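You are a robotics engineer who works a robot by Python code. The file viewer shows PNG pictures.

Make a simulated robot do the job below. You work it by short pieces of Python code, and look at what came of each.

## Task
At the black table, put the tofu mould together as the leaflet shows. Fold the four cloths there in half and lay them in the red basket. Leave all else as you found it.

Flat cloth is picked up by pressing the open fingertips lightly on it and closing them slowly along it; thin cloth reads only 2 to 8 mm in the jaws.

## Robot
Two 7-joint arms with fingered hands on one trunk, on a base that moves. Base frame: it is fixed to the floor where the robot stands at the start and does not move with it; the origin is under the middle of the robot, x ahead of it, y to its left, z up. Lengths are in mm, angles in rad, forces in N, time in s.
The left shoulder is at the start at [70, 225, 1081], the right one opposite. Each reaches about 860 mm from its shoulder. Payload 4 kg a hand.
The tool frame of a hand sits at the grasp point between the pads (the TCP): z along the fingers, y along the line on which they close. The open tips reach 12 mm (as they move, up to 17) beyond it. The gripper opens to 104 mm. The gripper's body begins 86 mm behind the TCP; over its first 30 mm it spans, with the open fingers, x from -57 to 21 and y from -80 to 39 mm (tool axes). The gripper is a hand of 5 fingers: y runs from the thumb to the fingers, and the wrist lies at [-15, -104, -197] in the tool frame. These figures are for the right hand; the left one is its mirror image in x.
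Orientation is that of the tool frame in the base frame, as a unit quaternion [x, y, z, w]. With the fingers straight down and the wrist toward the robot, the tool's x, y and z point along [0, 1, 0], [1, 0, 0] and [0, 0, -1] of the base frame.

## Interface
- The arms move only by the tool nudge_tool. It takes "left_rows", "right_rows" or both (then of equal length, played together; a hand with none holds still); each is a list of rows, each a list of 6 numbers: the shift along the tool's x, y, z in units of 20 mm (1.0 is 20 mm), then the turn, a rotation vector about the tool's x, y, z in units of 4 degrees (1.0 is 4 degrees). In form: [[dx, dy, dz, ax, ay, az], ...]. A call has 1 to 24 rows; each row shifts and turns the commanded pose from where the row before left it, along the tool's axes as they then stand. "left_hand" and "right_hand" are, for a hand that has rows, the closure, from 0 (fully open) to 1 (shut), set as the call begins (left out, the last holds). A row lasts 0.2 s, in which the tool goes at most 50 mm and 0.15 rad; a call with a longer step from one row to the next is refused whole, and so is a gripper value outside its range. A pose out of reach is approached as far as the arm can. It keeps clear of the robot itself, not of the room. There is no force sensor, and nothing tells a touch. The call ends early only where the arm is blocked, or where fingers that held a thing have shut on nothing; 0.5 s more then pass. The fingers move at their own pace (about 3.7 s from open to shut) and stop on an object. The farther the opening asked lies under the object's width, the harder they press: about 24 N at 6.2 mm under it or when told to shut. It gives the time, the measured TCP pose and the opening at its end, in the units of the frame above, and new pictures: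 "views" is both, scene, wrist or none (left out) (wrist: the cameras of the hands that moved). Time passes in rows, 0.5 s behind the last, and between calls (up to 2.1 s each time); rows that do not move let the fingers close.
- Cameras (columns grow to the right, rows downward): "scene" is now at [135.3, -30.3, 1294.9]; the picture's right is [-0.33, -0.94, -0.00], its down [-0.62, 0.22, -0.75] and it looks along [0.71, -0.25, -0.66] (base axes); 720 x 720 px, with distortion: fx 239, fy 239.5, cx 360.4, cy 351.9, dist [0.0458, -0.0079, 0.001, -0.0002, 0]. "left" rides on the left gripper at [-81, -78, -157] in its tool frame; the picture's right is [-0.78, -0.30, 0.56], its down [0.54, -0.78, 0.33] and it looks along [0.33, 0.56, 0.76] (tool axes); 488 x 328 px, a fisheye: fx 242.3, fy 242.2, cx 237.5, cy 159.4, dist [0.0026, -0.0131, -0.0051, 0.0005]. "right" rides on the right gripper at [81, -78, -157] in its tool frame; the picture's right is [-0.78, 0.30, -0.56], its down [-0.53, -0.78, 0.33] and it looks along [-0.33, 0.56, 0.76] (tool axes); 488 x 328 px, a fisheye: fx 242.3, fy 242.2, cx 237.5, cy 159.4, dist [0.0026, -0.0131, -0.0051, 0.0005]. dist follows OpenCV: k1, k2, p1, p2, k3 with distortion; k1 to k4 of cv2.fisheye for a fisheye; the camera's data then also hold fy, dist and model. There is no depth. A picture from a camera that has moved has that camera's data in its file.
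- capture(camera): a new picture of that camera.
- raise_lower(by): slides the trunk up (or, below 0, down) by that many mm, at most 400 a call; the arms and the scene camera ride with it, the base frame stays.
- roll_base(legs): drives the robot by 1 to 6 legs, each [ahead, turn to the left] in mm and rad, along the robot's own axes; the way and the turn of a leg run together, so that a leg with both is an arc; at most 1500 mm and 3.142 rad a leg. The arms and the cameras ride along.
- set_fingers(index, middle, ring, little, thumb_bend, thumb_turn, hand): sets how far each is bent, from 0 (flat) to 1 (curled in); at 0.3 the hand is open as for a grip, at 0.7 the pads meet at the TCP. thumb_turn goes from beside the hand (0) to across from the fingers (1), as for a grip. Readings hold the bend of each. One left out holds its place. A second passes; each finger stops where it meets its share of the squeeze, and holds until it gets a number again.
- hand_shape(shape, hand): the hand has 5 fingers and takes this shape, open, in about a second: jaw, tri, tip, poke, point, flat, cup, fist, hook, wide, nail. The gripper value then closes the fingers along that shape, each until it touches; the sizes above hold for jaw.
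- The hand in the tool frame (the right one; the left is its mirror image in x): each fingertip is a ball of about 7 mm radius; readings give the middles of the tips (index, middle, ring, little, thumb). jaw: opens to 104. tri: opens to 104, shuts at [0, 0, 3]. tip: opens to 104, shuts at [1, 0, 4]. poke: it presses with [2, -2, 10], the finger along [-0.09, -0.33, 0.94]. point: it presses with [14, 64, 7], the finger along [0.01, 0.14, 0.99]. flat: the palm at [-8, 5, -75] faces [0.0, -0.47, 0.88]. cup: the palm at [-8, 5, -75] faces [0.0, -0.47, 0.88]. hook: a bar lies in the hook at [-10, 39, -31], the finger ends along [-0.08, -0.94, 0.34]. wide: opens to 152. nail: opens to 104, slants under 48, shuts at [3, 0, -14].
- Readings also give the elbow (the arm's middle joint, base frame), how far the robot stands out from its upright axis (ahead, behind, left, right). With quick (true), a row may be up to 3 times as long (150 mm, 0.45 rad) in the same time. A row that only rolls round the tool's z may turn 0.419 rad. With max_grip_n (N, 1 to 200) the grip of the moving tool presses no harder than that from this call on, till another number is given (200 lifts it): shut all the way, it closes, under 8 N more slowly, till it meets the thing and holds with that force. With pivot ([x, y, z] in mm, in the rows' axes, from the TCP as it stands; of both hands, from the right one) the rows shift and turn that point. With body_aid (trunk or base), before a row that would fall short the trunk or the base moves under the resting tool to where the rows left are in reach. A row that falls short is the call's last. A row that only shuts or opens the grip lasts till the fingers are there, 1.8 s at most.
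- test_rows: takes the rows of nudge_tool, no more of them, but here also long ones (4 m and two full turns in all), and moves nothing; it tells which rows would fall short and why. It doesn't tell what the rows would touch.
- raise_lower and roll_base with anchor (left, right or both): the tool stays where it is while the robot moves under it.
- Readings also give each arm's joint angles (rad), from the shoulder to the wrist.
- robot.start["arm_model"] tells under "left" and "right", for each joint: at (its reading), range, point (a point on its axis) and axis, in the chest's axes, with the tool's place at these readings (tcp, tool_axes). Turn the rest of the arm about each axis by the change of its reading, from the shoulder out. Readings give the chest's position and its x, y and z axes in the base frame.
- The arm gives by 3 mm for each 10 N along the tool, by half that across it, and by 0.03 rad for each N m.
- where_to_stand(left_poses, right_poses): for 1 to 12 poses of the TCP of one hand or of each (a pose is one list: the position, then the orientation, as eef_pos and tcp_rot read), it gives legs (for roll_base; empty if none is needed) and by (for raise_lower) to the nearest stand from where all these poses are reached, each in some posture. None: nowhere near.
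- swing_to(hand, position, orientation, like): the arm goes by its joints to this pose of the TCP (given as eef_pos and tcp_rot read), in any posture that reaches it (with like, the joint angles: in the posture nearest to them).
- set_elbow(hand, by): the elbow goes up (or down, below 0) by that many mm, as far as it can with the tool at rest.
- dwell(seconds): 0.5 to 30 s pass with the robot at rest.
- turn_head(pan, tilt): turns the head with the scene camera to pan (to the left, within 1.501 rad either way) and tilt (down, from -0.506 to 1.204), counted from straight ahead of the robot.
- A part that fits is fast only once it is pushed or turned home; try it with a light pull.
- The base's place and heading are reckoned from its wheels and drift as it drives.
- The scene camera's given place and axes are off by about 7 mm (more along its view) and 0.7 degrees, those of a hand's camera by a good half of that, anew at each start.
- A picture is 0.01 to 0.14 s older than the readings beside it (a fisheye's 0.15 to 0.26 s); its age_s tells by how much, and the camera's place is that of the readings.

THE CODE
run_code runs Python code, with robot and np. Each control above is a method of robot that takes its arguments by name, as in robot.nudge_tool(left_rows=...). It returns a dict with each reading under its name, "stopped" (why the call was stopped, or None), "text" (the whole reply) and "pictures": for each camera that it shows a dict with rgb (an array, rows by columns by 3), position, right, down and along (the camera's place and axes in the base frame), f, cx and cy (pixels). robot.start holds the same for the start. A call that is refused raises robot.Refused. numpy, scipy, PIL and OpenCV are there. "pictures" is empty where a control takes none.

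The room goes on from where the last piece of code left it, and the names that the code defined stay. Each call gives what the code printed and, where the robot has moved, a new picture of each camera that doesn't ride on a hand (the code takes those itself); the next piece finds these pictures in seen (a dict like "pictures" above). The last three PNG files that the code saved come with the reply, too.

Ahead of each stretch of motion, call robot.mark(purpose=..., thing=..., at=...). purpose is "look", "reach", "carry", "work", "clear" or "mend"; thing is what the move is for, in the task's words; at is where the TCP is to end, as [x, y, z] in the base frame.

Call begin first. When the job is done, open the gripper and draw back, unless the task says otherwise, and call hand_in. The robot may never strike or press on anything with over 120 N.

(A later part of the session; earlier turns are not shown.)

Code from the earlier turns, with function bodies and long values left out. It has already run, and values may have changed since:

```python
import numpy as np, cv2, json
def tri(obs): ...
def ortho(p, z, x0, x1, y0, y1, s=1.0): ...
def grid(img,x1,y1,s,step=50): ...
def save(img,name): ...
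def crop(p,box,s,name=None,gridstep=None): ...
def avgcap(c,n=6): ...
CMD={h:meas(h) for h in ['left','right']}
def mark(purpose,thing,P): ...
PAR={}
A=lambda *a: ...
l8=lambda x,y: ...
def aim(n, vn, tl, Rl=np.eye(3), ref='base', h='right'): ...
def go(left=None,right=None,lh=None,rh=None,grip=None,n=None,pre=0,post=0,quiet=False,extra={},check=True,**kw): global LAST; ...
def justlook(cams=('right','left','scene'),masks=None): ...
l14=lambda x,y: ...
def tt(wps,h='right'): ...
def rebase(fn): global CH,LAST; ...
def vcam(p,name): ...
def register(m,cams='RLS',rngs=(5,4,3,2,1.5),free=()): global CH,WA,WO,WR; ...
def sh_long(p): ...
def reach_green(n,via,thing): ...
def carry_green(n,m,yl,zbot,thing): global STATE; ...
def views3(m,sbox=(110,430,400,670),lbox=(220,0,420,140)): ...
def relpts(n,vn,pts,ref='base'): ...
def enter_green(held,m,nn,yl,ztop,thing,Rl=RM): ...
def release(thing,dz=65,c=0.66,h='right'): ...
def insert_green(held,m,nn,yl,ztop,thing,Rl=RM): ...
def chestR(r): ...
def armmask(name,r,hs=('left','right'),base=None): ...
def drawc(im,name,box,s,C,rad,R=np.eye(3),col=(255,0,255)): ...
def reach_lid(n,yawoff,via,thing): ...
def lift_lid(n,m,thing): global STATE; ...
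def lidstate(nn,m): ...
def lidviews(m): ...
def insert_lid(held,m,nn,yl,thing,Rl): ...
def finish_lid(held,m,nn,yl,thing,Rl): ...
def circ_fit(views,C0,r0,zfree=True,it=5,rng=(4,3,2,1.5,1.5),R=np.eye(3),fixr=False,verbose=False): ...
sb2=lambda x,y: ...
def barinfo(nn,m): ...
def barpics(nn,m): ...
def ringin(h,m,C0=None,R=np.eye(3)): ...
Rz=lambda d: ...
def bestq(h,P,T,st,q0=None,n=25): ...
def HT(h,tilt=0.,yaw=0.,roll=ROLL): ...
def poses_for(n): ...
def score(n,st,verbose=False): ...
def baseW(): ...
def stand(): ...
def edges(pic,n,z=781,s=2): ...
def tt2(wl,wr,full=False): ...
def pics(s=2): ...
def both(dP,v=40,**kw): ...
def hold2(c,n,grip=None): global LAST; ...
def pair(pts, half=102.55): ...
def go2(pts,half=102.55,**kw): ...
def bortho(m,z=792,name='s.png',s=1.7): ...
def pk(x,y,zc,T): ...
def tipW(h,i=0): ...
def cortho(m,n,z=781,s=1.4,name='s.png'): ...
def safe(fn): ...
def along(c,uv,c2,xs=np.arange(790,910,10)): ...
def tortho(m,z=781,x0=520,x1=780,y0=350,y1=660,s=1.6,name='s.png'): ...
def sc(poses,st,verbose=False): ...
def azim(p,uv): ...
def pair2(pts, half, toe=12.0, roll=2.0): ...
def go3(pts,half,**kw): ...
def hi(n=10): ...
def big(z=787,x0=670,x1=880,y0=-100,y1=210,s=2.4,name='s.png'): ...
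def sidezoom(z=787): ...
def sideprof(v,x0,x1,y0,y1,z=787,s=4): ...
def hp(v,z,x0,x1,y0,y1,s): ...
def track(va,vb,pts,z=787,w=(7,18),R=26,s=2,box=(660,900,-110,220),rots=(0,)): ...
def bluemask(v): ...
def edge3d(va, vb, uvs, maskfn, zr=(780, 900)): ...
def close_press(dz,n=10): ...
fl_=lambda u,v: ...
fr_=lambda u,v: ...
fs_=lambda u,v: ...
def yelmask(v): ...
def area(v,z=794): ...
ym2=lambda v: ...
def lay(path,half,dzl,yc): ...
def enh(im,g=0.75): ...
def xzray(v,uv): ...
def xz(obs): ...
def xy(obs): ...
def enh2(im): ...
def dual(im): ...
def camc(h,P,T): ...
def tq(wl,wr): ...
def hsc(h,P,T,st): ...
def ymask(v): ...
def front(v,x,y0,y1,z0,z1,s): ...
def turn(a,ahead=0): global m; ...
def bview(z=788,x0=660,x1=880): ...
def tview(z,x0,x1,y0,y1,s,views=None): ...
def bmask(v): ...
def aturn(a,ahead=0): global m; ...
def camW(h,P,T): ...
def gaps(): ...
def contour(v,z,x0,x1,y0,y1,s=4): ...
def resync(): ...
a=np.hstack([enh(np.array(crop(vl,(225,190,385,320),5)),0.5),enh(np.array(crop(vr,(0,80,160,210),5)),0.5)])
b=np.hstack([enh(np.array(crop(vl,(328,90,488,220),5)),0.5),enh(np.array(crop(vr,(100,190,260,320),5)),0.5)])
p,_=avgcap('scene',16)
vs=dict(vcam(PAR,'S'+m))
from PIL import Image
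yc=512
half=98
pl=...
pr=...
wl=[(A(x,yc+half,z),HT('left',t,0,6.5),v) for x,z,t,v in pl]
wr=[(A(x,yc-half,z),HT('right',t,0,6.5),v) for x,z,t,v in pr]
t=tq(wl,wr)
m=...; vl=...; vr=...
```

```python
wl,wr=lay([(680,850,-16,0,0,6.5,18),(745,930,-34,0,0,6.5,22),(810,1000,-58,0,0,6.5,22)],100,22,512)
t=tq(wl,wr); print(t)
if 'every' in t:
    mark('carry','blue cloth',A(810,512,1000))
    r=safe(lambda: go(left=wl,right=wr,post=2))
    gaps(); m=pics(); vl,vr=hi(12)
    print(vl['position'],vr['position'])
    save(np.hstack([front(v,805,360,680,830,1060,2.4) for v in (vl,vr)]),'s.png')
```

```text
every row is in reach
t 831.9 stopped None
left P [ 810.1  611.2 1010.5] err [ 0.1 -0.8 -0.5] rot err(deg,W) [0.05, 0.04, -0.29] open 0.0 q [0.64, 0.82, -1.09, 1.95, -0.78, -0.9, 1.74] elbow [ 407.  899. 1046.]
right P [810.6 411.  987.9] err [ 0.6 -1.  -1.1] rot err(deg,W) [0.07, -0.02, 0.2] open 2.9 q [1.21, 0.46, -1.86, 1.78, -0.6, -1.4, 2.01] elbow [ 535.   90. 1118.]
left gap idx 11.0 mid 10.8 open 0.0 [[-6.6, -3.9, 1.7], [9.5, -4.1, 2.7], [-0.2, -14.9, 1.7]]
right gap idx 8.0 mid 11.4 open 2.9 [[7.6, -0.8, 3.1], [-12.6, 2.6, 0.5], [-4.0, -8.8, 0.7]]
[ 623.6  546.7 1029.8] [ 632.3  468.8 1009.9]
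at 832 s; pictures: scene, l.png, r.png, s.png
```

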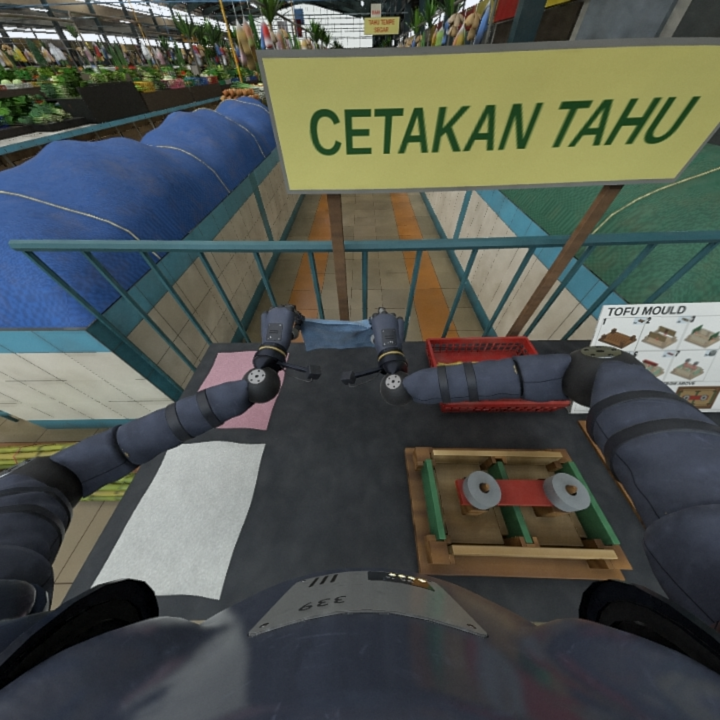

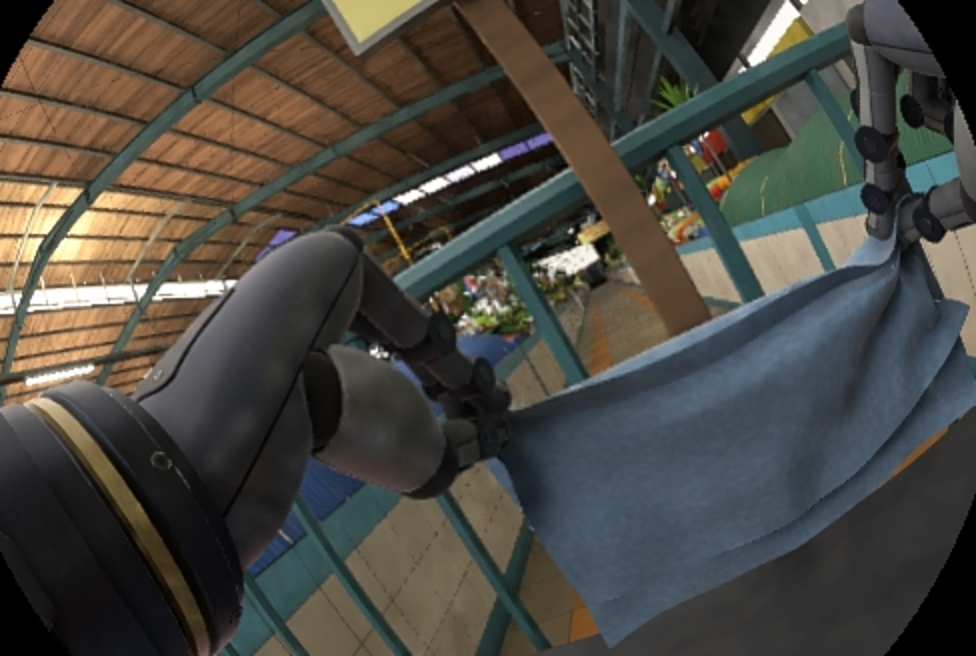

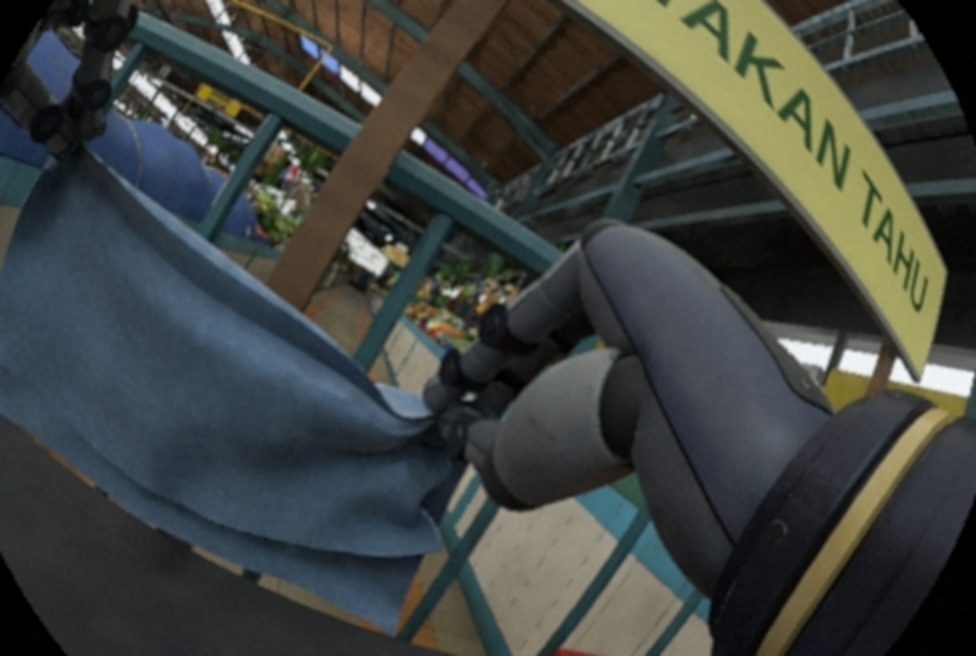

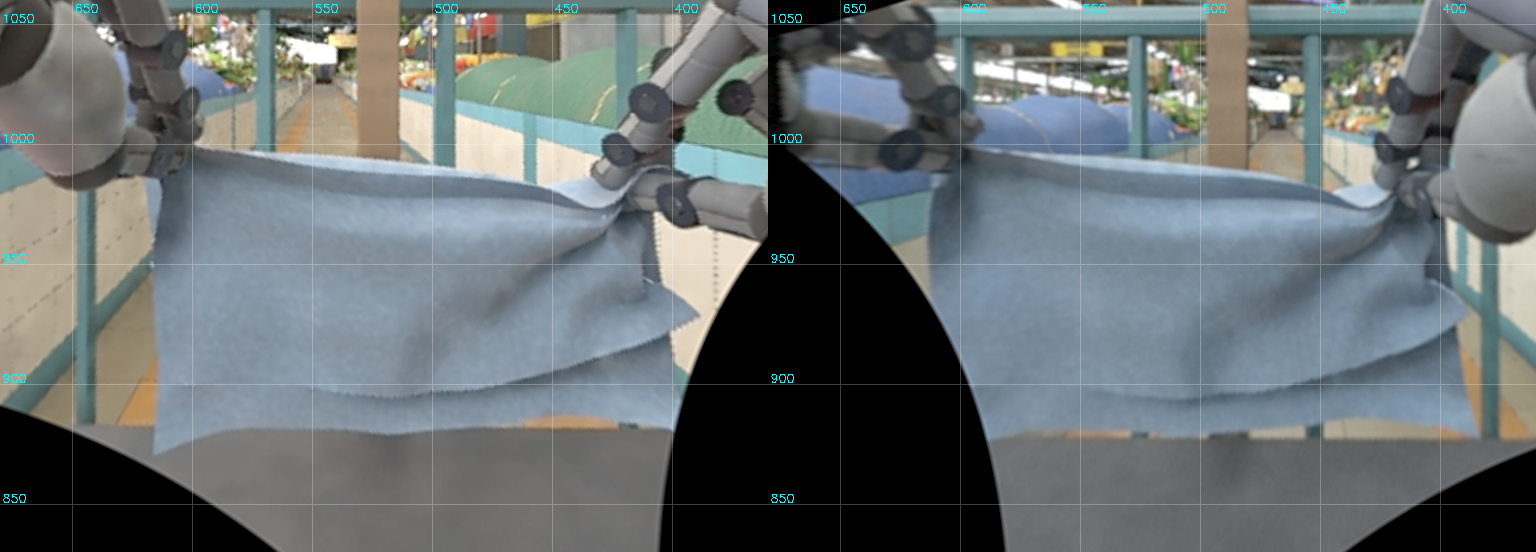

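```python
yc=512; half=99
pl=[(862,975,-42,22),(870,935,-34,16),(826,886,-24,18),(772,832,-15,18),(730,805,-10,16),(680,801,-9,18)]
pr=[(866,950,-42,22),(874,910,-34,16),(836,868,-24,18),(792,824,-15,18),(756,802,-10,16),(706,798,-9,18)]
wl=[(A(x,yc+half,z),HT('left',t,0,6.5),v) for x,z,t,v in pl]
wr=[(A(x,yc-half,z),HT('right',t,0,6.5),v) for x,z,t,v in pr]
t=tq(wl,wr); print(t)
if 'every' in t:
    mark('mend','blue cloth',A(706,413,798))
    r=safe(lambda: go(left=wl,right=wr,quiet=True))
    T0=CMD['right'][1]
    safe(lambda: go(right=[(A(694,413,800),T0,2.5)],rh=0.62,post=1,quiet=True,check=False))
    safe(lambda: go(right=[(A(690,412,835),HT('right',-4,0,6),10)],post=1,check=False))
    gaps(); m=pics(); vl,vr=hi(12)
    tview(783,600,880,350,680,2.2)
```

```text
every row is in reach
t 839.5 stopped None
right P [690.3 411.7 834.4] err [ 0.3 -0.3 -0.6] rot err(deg,W) [0.32, 0.11, 0.1] open 39.4 q [1.22, 0.48, -1.84, 1.88, 0.36, -1.21, 1.79] elbow [ 534.   83. 1122.]
left gap idx 11.8 mid 10.1 open 0.0 [[-6.9, -2.4, 2.2], [9.5, -4.1, 2.7], [-0.6, -14.2, 1.8]]
right gap idx 55.6 mid 55.7 open 39.4 [[9.0, 27.1, 4.0], [-9.5, 27.2, 3.8], [0.2, -28.5, 2.8]]
at 839 s; pictures: scene, l.png, r.png, s.png
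```

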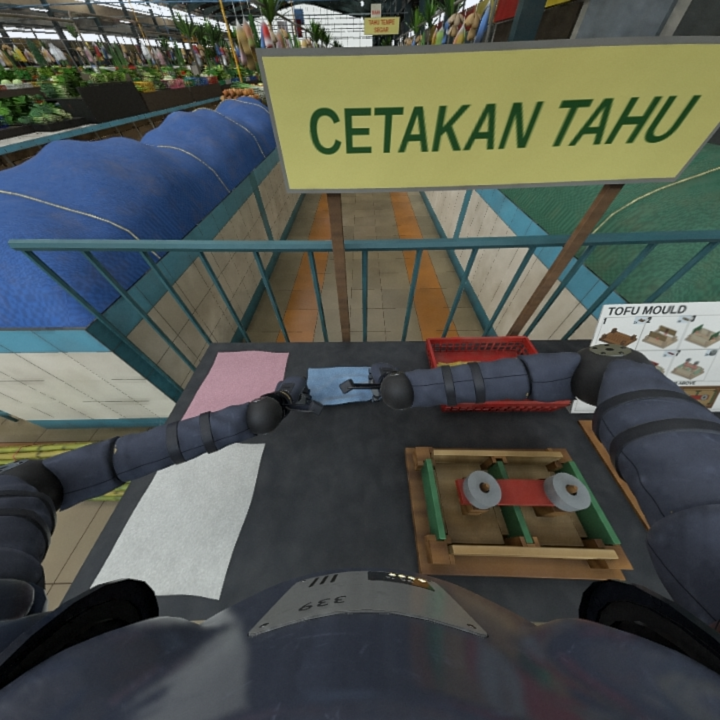

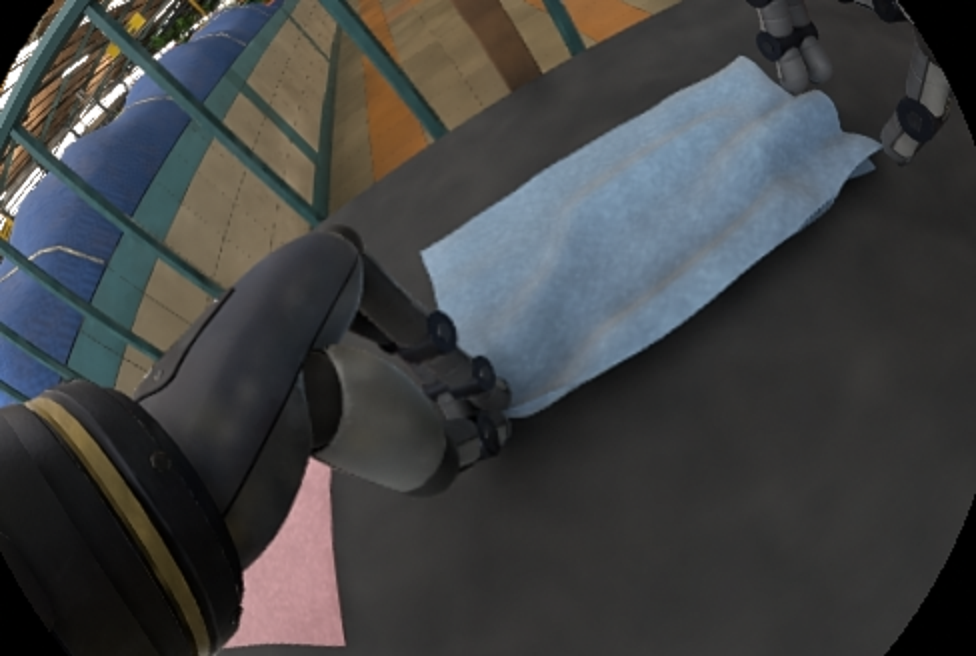

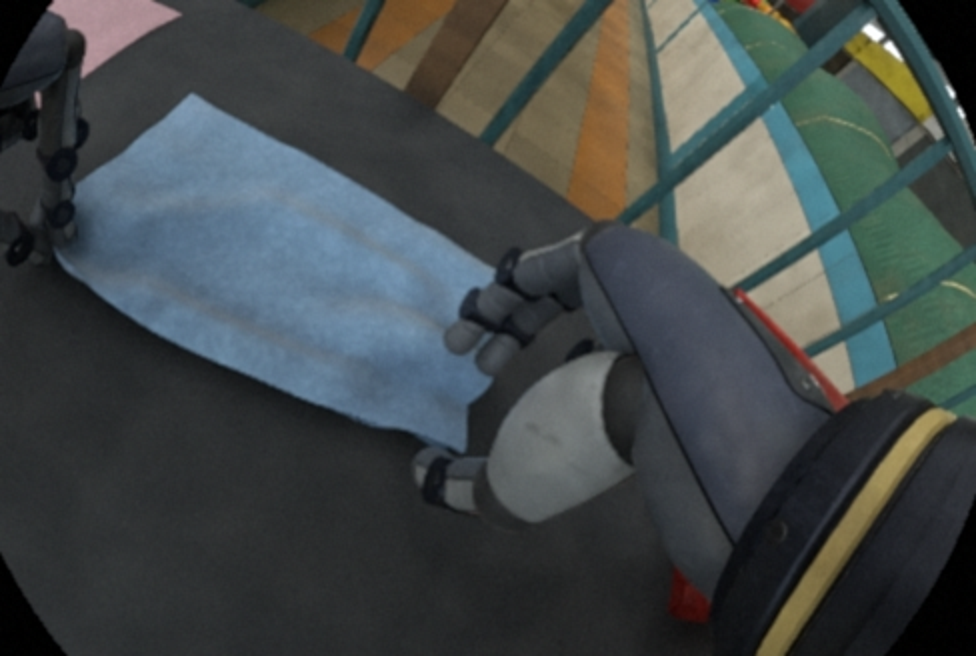

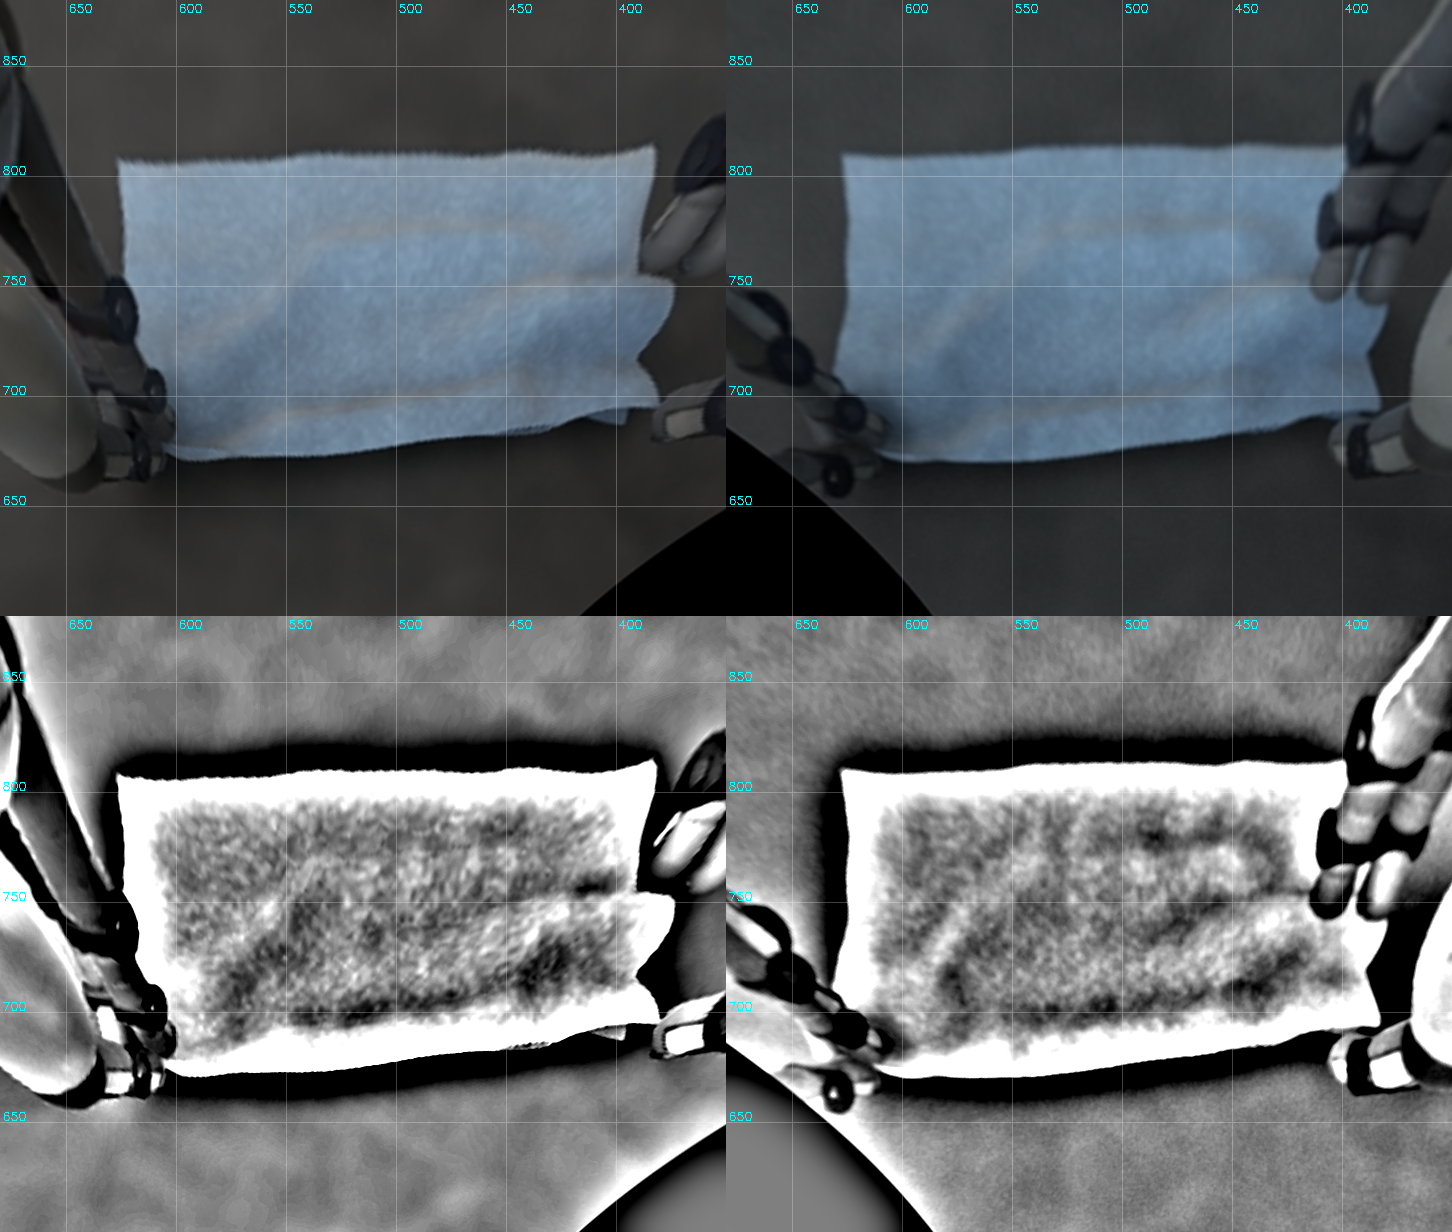

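```python
vl,vr=hi(24)
print(tri([(vl,(882/2,148/2)),(vr,(466/2,451/2))]))
a=np.hstack([enh(np.array(crop(vl,(360,20,480,140),7)),0.5),enh(np.array(crop(vr,(160,140,280,260),7)),0.5)])
save(a,'s.png')
p,_=avgcap('scene',16); vs=dict(vcam(PAR,'S'+m)); vs['rgb']=p['rgb']
save(np.hstack([grid(ortho(v,796,660,780,360,480,5),780,480,5) for v in (vl,vr,vs)]),'l.png')
```

```text
(array([695.7, 380.7, 781.1]), [array([-0.3, -0.2]), array([0. , 0.4])])
at 839 s; pictures: s.png, l.png
```

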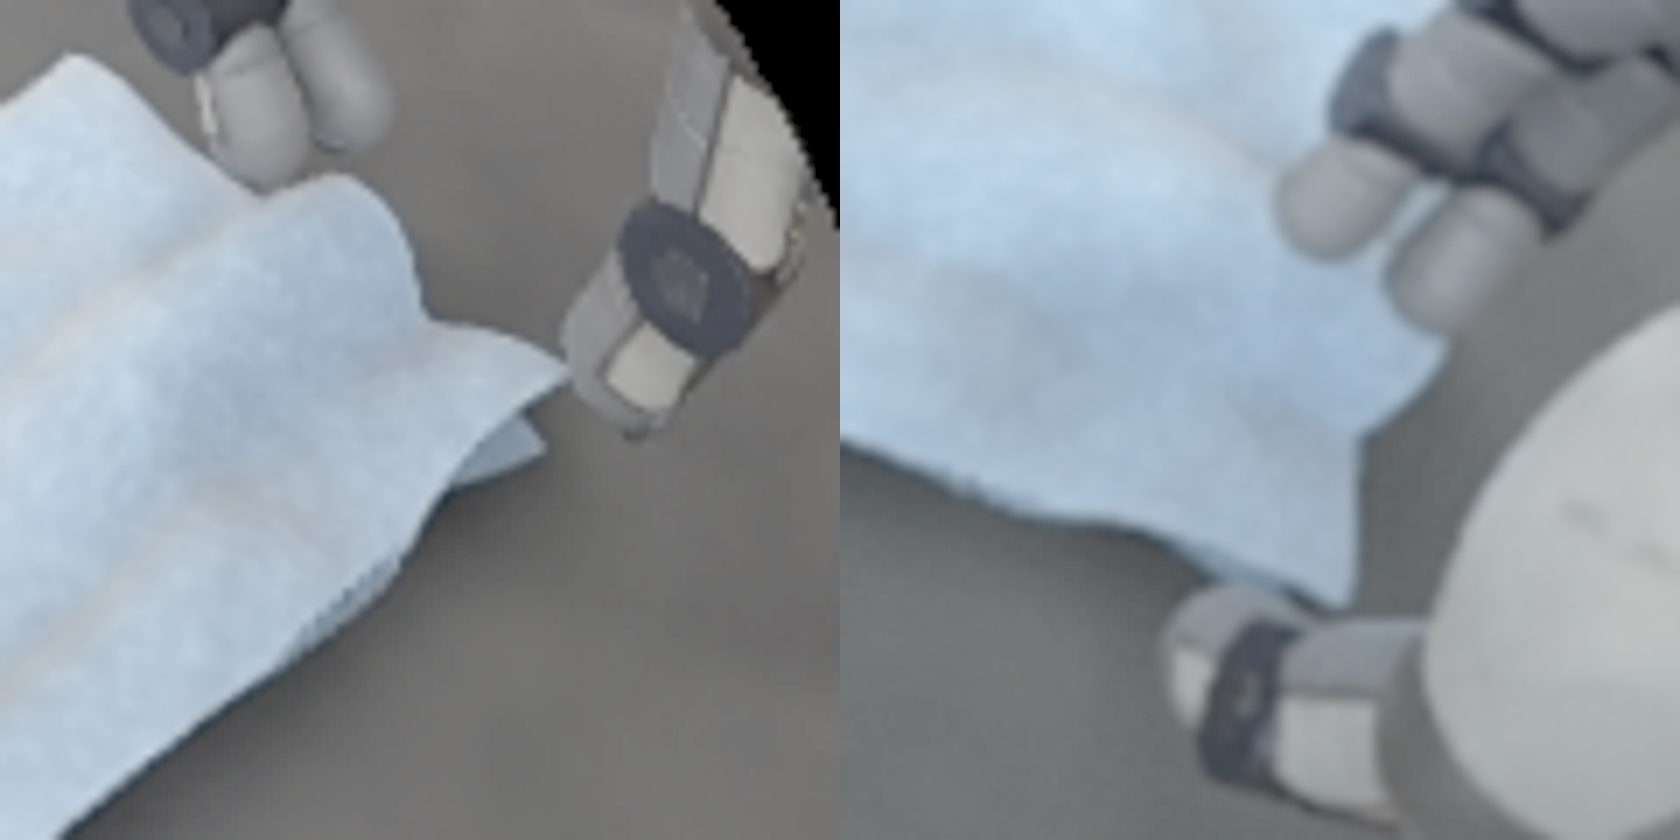

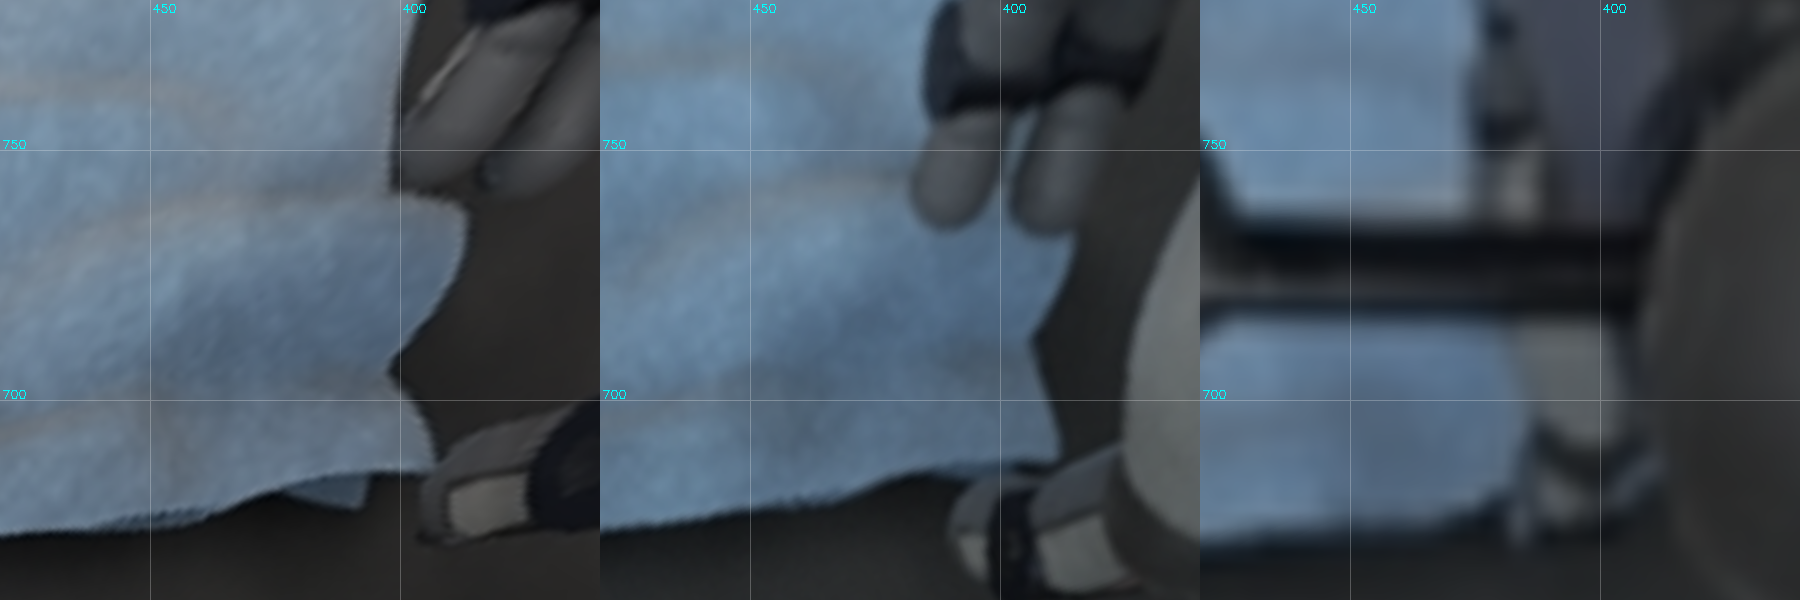

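```python
resync()
TR=HT('right',-1,3,6)
print(np.linalg.norm(camW('left',*CMD['left'])-camW('right',A(699,417,794),TR)))
mark('mend','blue cloth',A(718,417,794))
safe(lambda: go(right=[(A(698,417,812),TR,12),(A(699,417,794),TR,7)],post=1,quiet=True))
safe(lambda: go(right=[(A(718,417,794),TR,2.7)],rh=1.0,post=3,check=False,ease=False))
print([tipW('right',i).round(1) for i in (0,1,4)]); gaps(); m=pics(); vl,vr=hi(8)
tview(783,600,880,350,680,2.2)
```

```text
80.57689862785992
t 843.9 stopped None
right P [719.  417.6 796.7] err [1.  0.6 2.7] rot err(deg,W) [0.3, -0.15, -0.24] open 0.0 q [1.19, 0.43, -1.85, 1.67, 0.42, -1.03, 1.7] elbow [ 537.  101. 1111.]
[array([719.1, 426.6, 793.9]), array([724. , 410.4, 791.1]), array([711.2, 416.1, 792.3])]
left gap idx 11.8 mid 10.1 open 0.0 [[-6.9, -2.4, 2.2], [9.5, -4.1, 2.7], [-0.6, -14.2, 1.8]]
right gap idx 8.4 mid 12.5 open 0.0 [[8.6, 0.5, 3.8], [-8.0, 4.6, 4.8], [-1.6, -7.9, 4.1]]
at 844 s; pictures: scene, l.png, r.png, s.png
```

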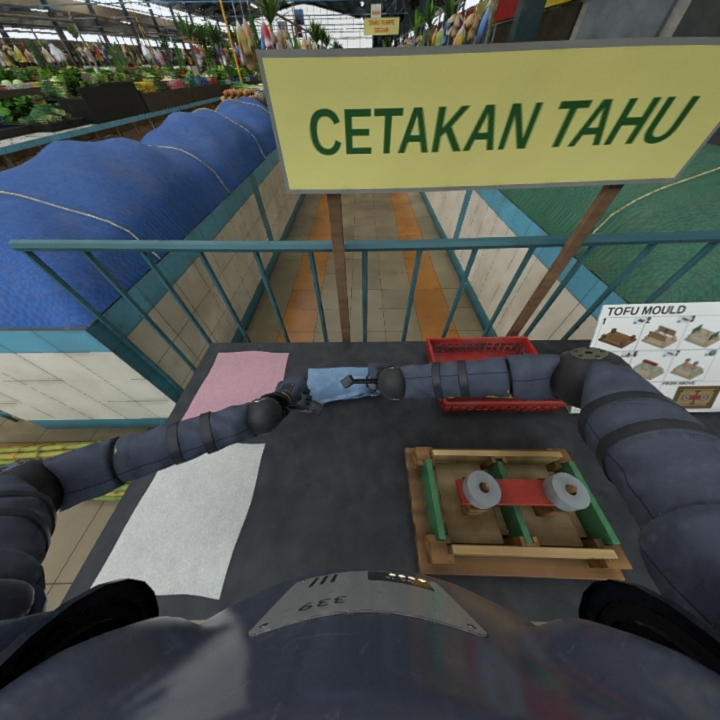

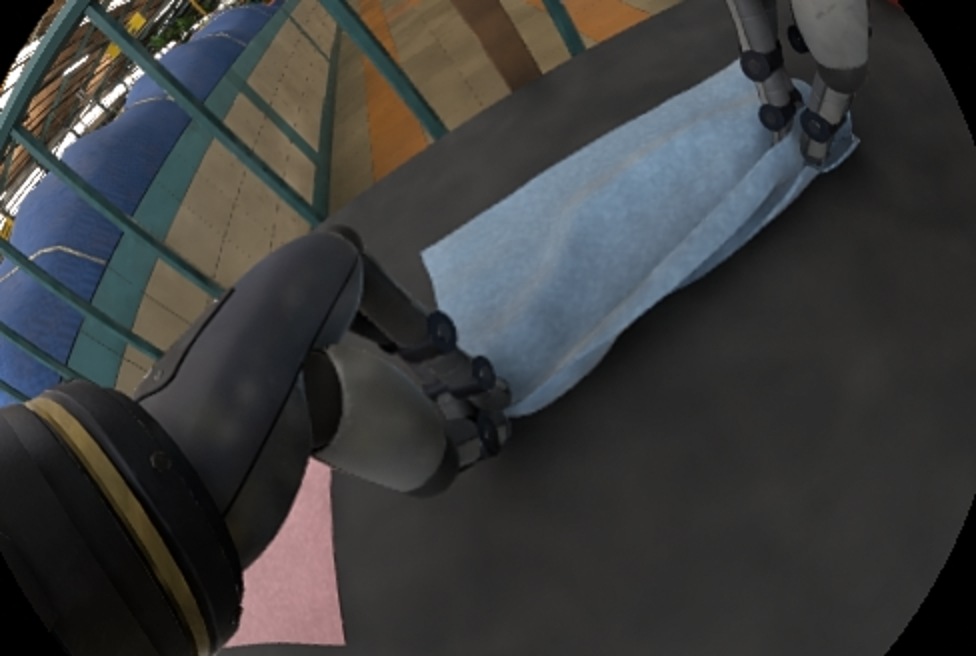

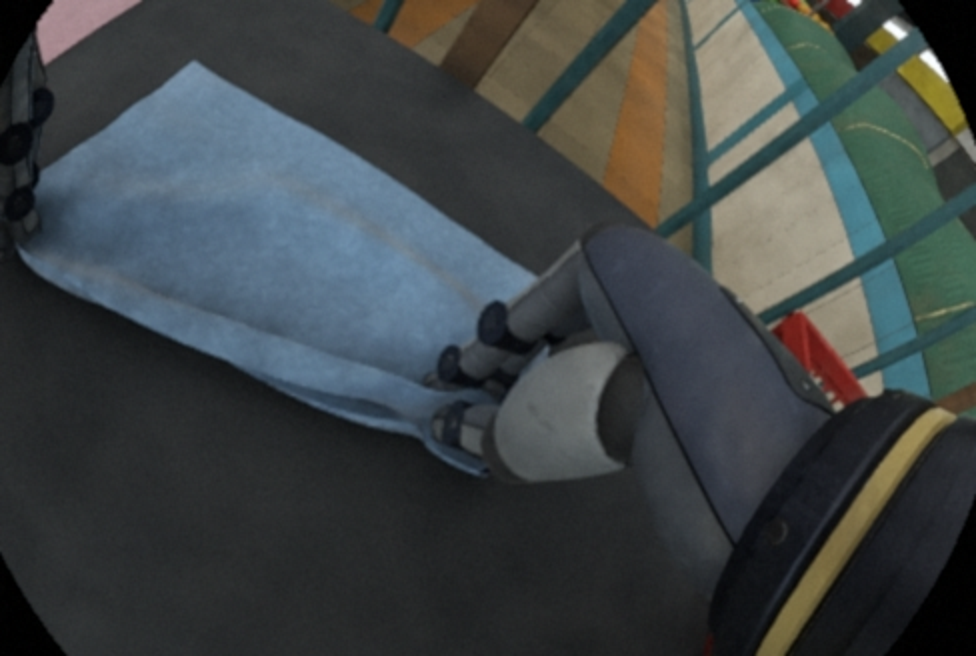

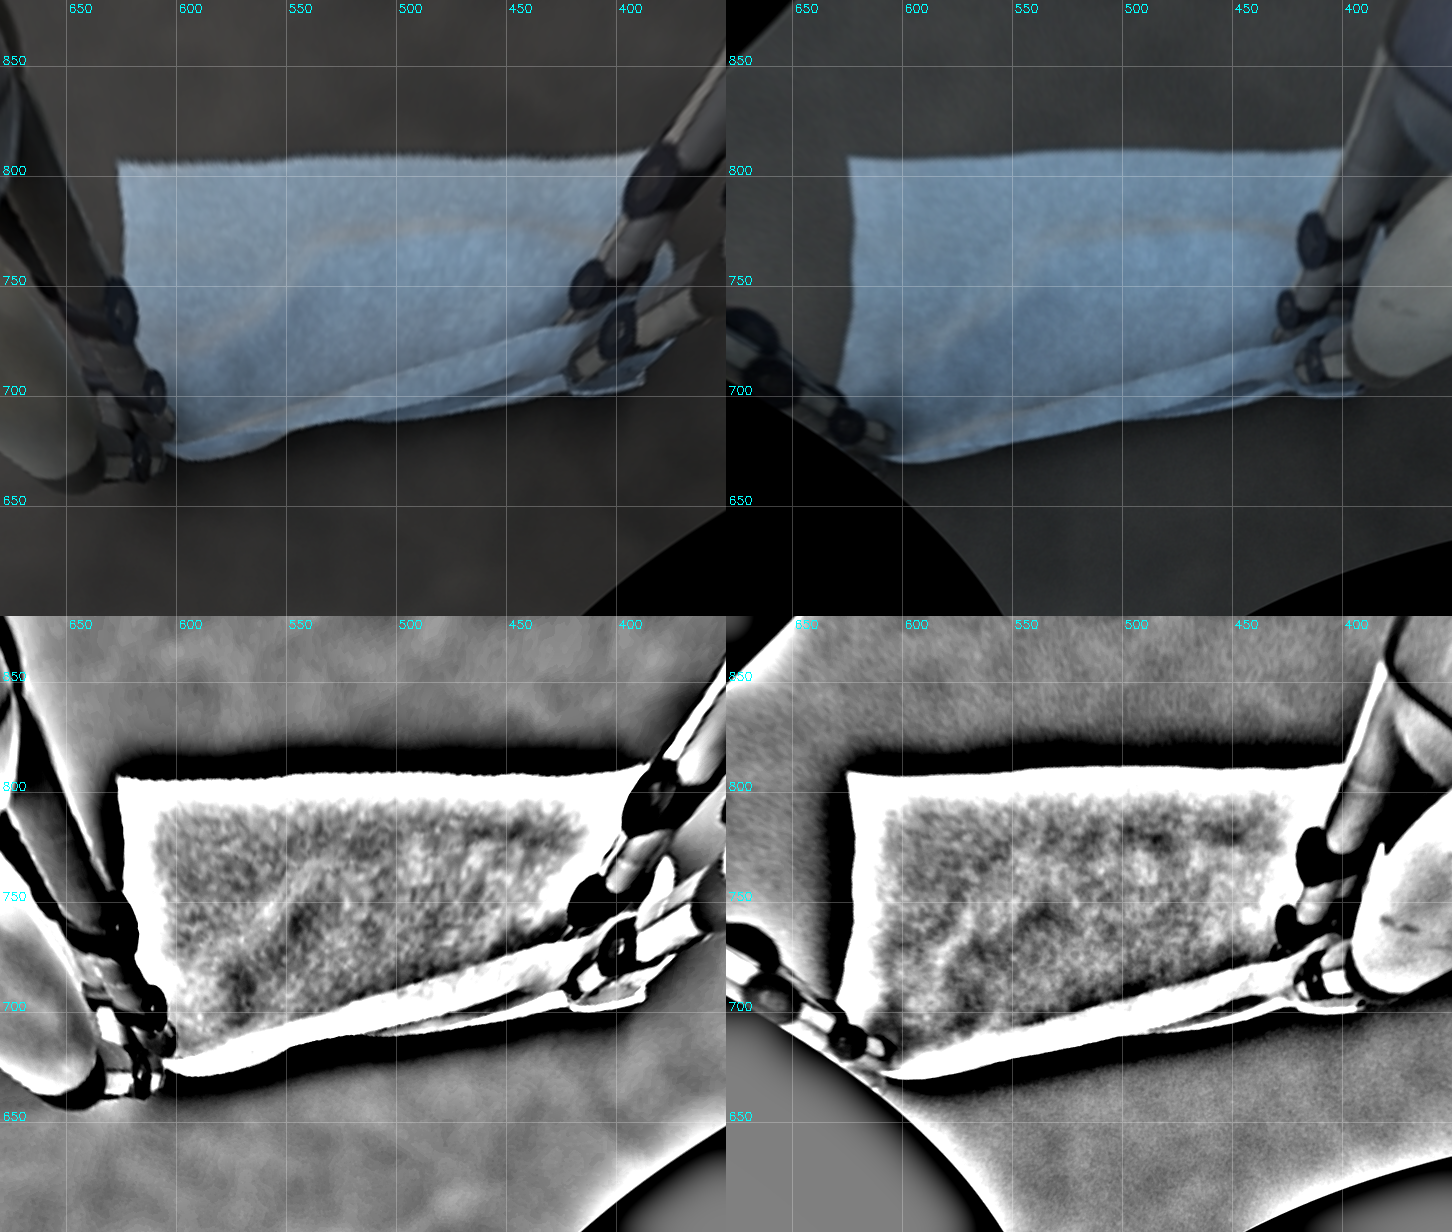

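```python
resync()
wl=[(A(690,611,845),HT('left',-12,0,6.5),14)]; wr=[(A(722,415,820),HT('right',-6,2,6.5),8)]
a,b=lay([(755,915,-34,0,0,6.5,22),(810,985,-56,0,0,6.5,22)],99,36,512)
wl+=a; wr+=b
t=tq(wl,wr); print(t)
if 'every' in t:
    mark('carry','blue cloth',A(810,512,985))
    r=safe(lambda: go(left=wl,right=wr,post=2))
    gaps(); m=pics(); vl,vr=hi(12)
    save(np.hstack([front(v,805,360,680,820,1050,2.4) for v in (vl,vr)]),'s.png')
```

```text
every row is in reach
t 847.3 stopped None
left P [ 810.3  609.8 1002.6] err [ 0.3 -1.2 -0.4] rot err(deg,W) [-0.05, 0.01, -0.33] open 0.0 q [0.69, 0.83, -1.16, 1.95, -0.74, -0.93, 1.75] elbow [ 414.  902. 1055.]
right P [809.4 411.9 965.4] err [-0.6 -1.1 -1.6] rot err(deg,W) [0.33, 0.12, 0.0] open 0.0 q [1.2, 0.44, -1.9, 1.74, -0.58, -1.39, 2.05] elbow [ 537.   95. 1114.]
left gap idx 10.0 mid 9.1 open 0.0 [[-7.2, -4.2, 2.0], [9.0, -5.1, 1.2], [-0.6, -14.2, 1.8]]
right gap idx 8.4 mid 11.0 open 0.0 [[8.6, 0.5, 3.8], [-7.8, 3.1, 3.2], [-1.6, -7.9, 4.1]]
at 848 s; pictures: scene, l.png, r.png, s.png
```

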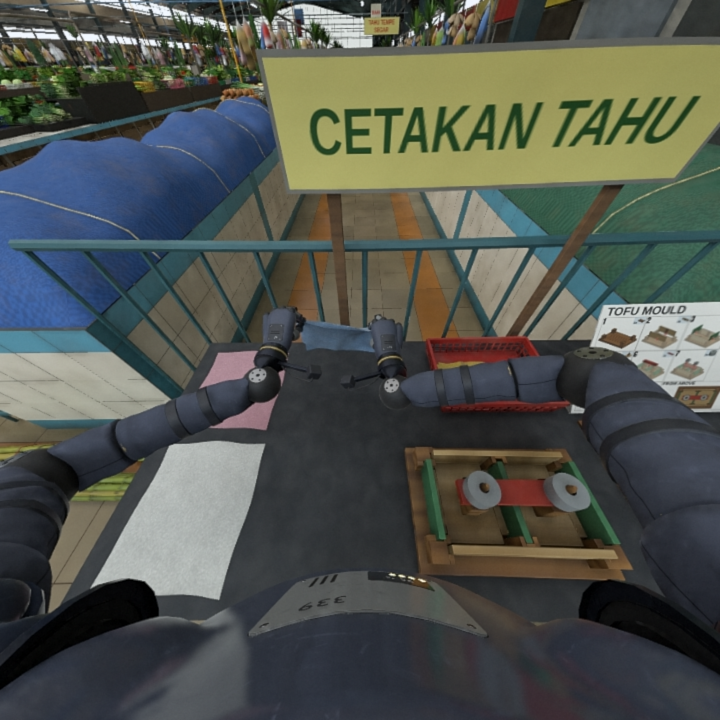

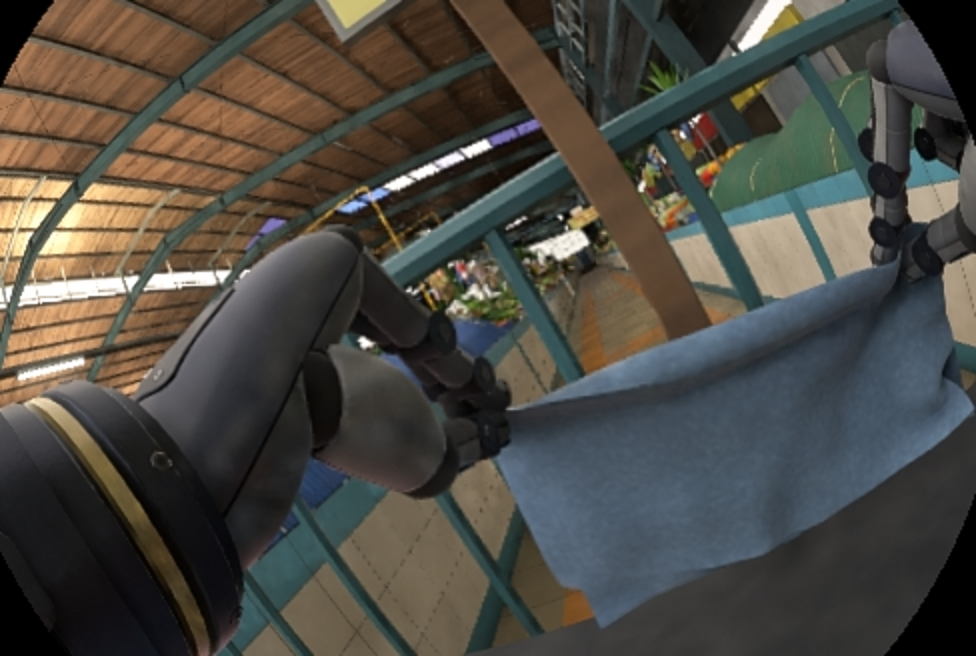

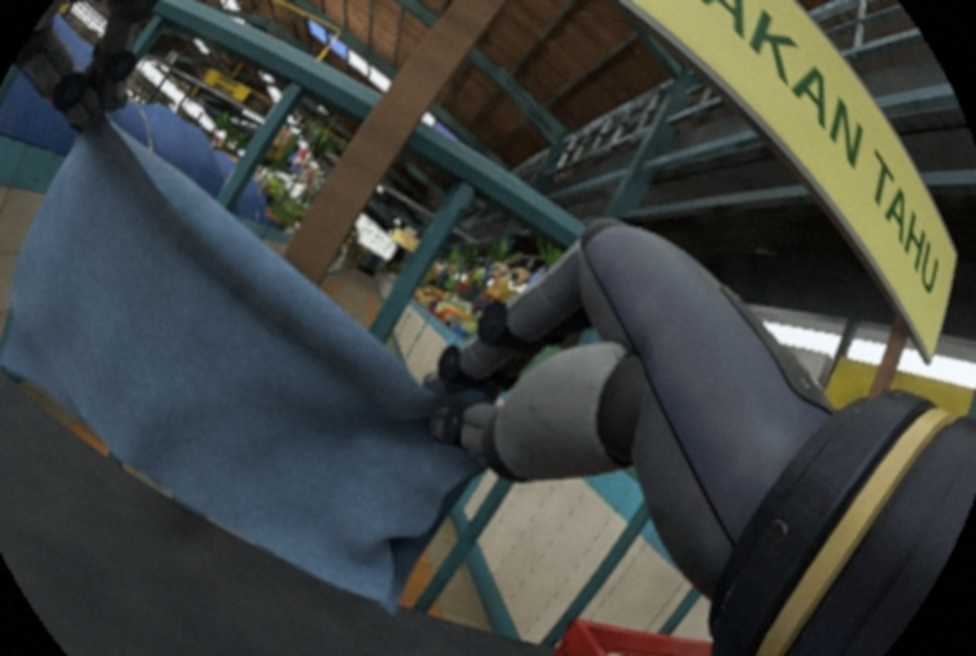

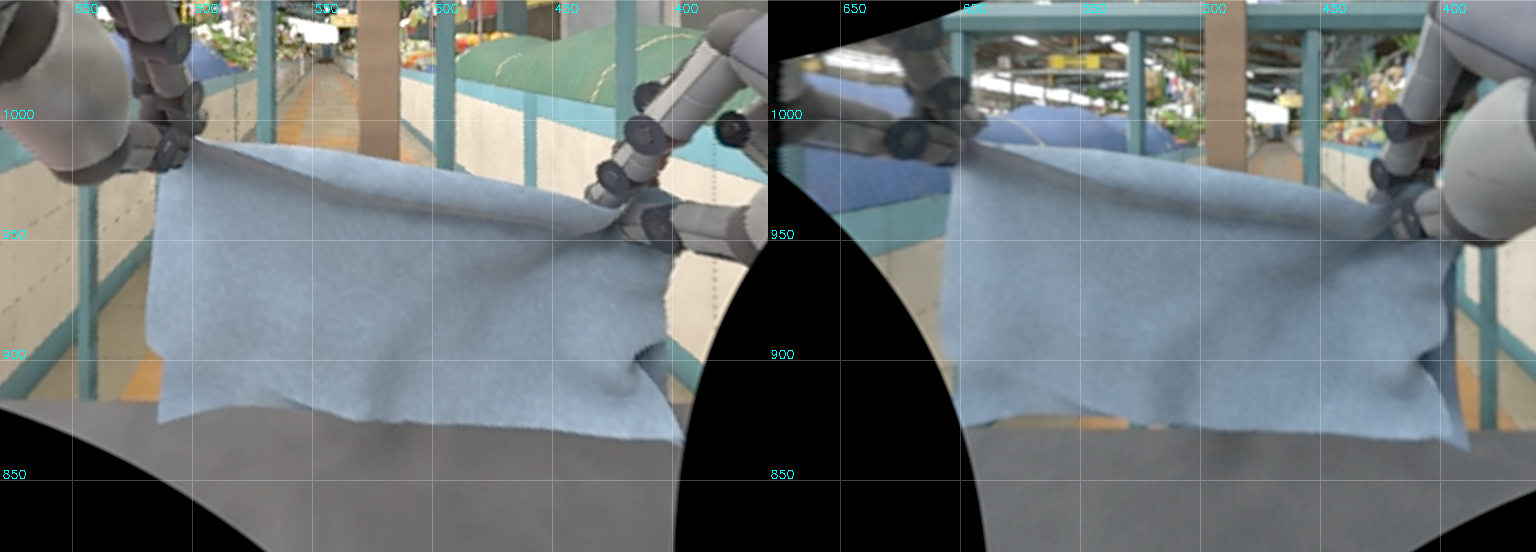

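```python
vl,vr=hi(32)
a=np.hstack([enh(np.array(crop(vl,(250,230,400,328),5)),0.2),enh(np.array(crop(vr,(0,140,150,238),5)),0.2)])
b=np.hstack([enh(np.array(crop(vl,(338,150,488,248),5)),0.2),enh(np.array(crop(vr,(110,220,260,318),5)),0.2)])
save(np.vstack([a,b]),'s.png')
save(np.hstack([np.repeat(enh2(np.array(crop(vl,(250,200,488,328),4)))[...,None],3,2)]),'l.png')
print('D',tri([(vl,(974/2,408/2)),(vr,(392/2,614/2))]))
```

```text
D (array([821.6, 381.8, 852.3]), [array([0.1, 0.4]), array([ 0.3, -0.3])])
at 848 s; pictures: s.png, l.png
```

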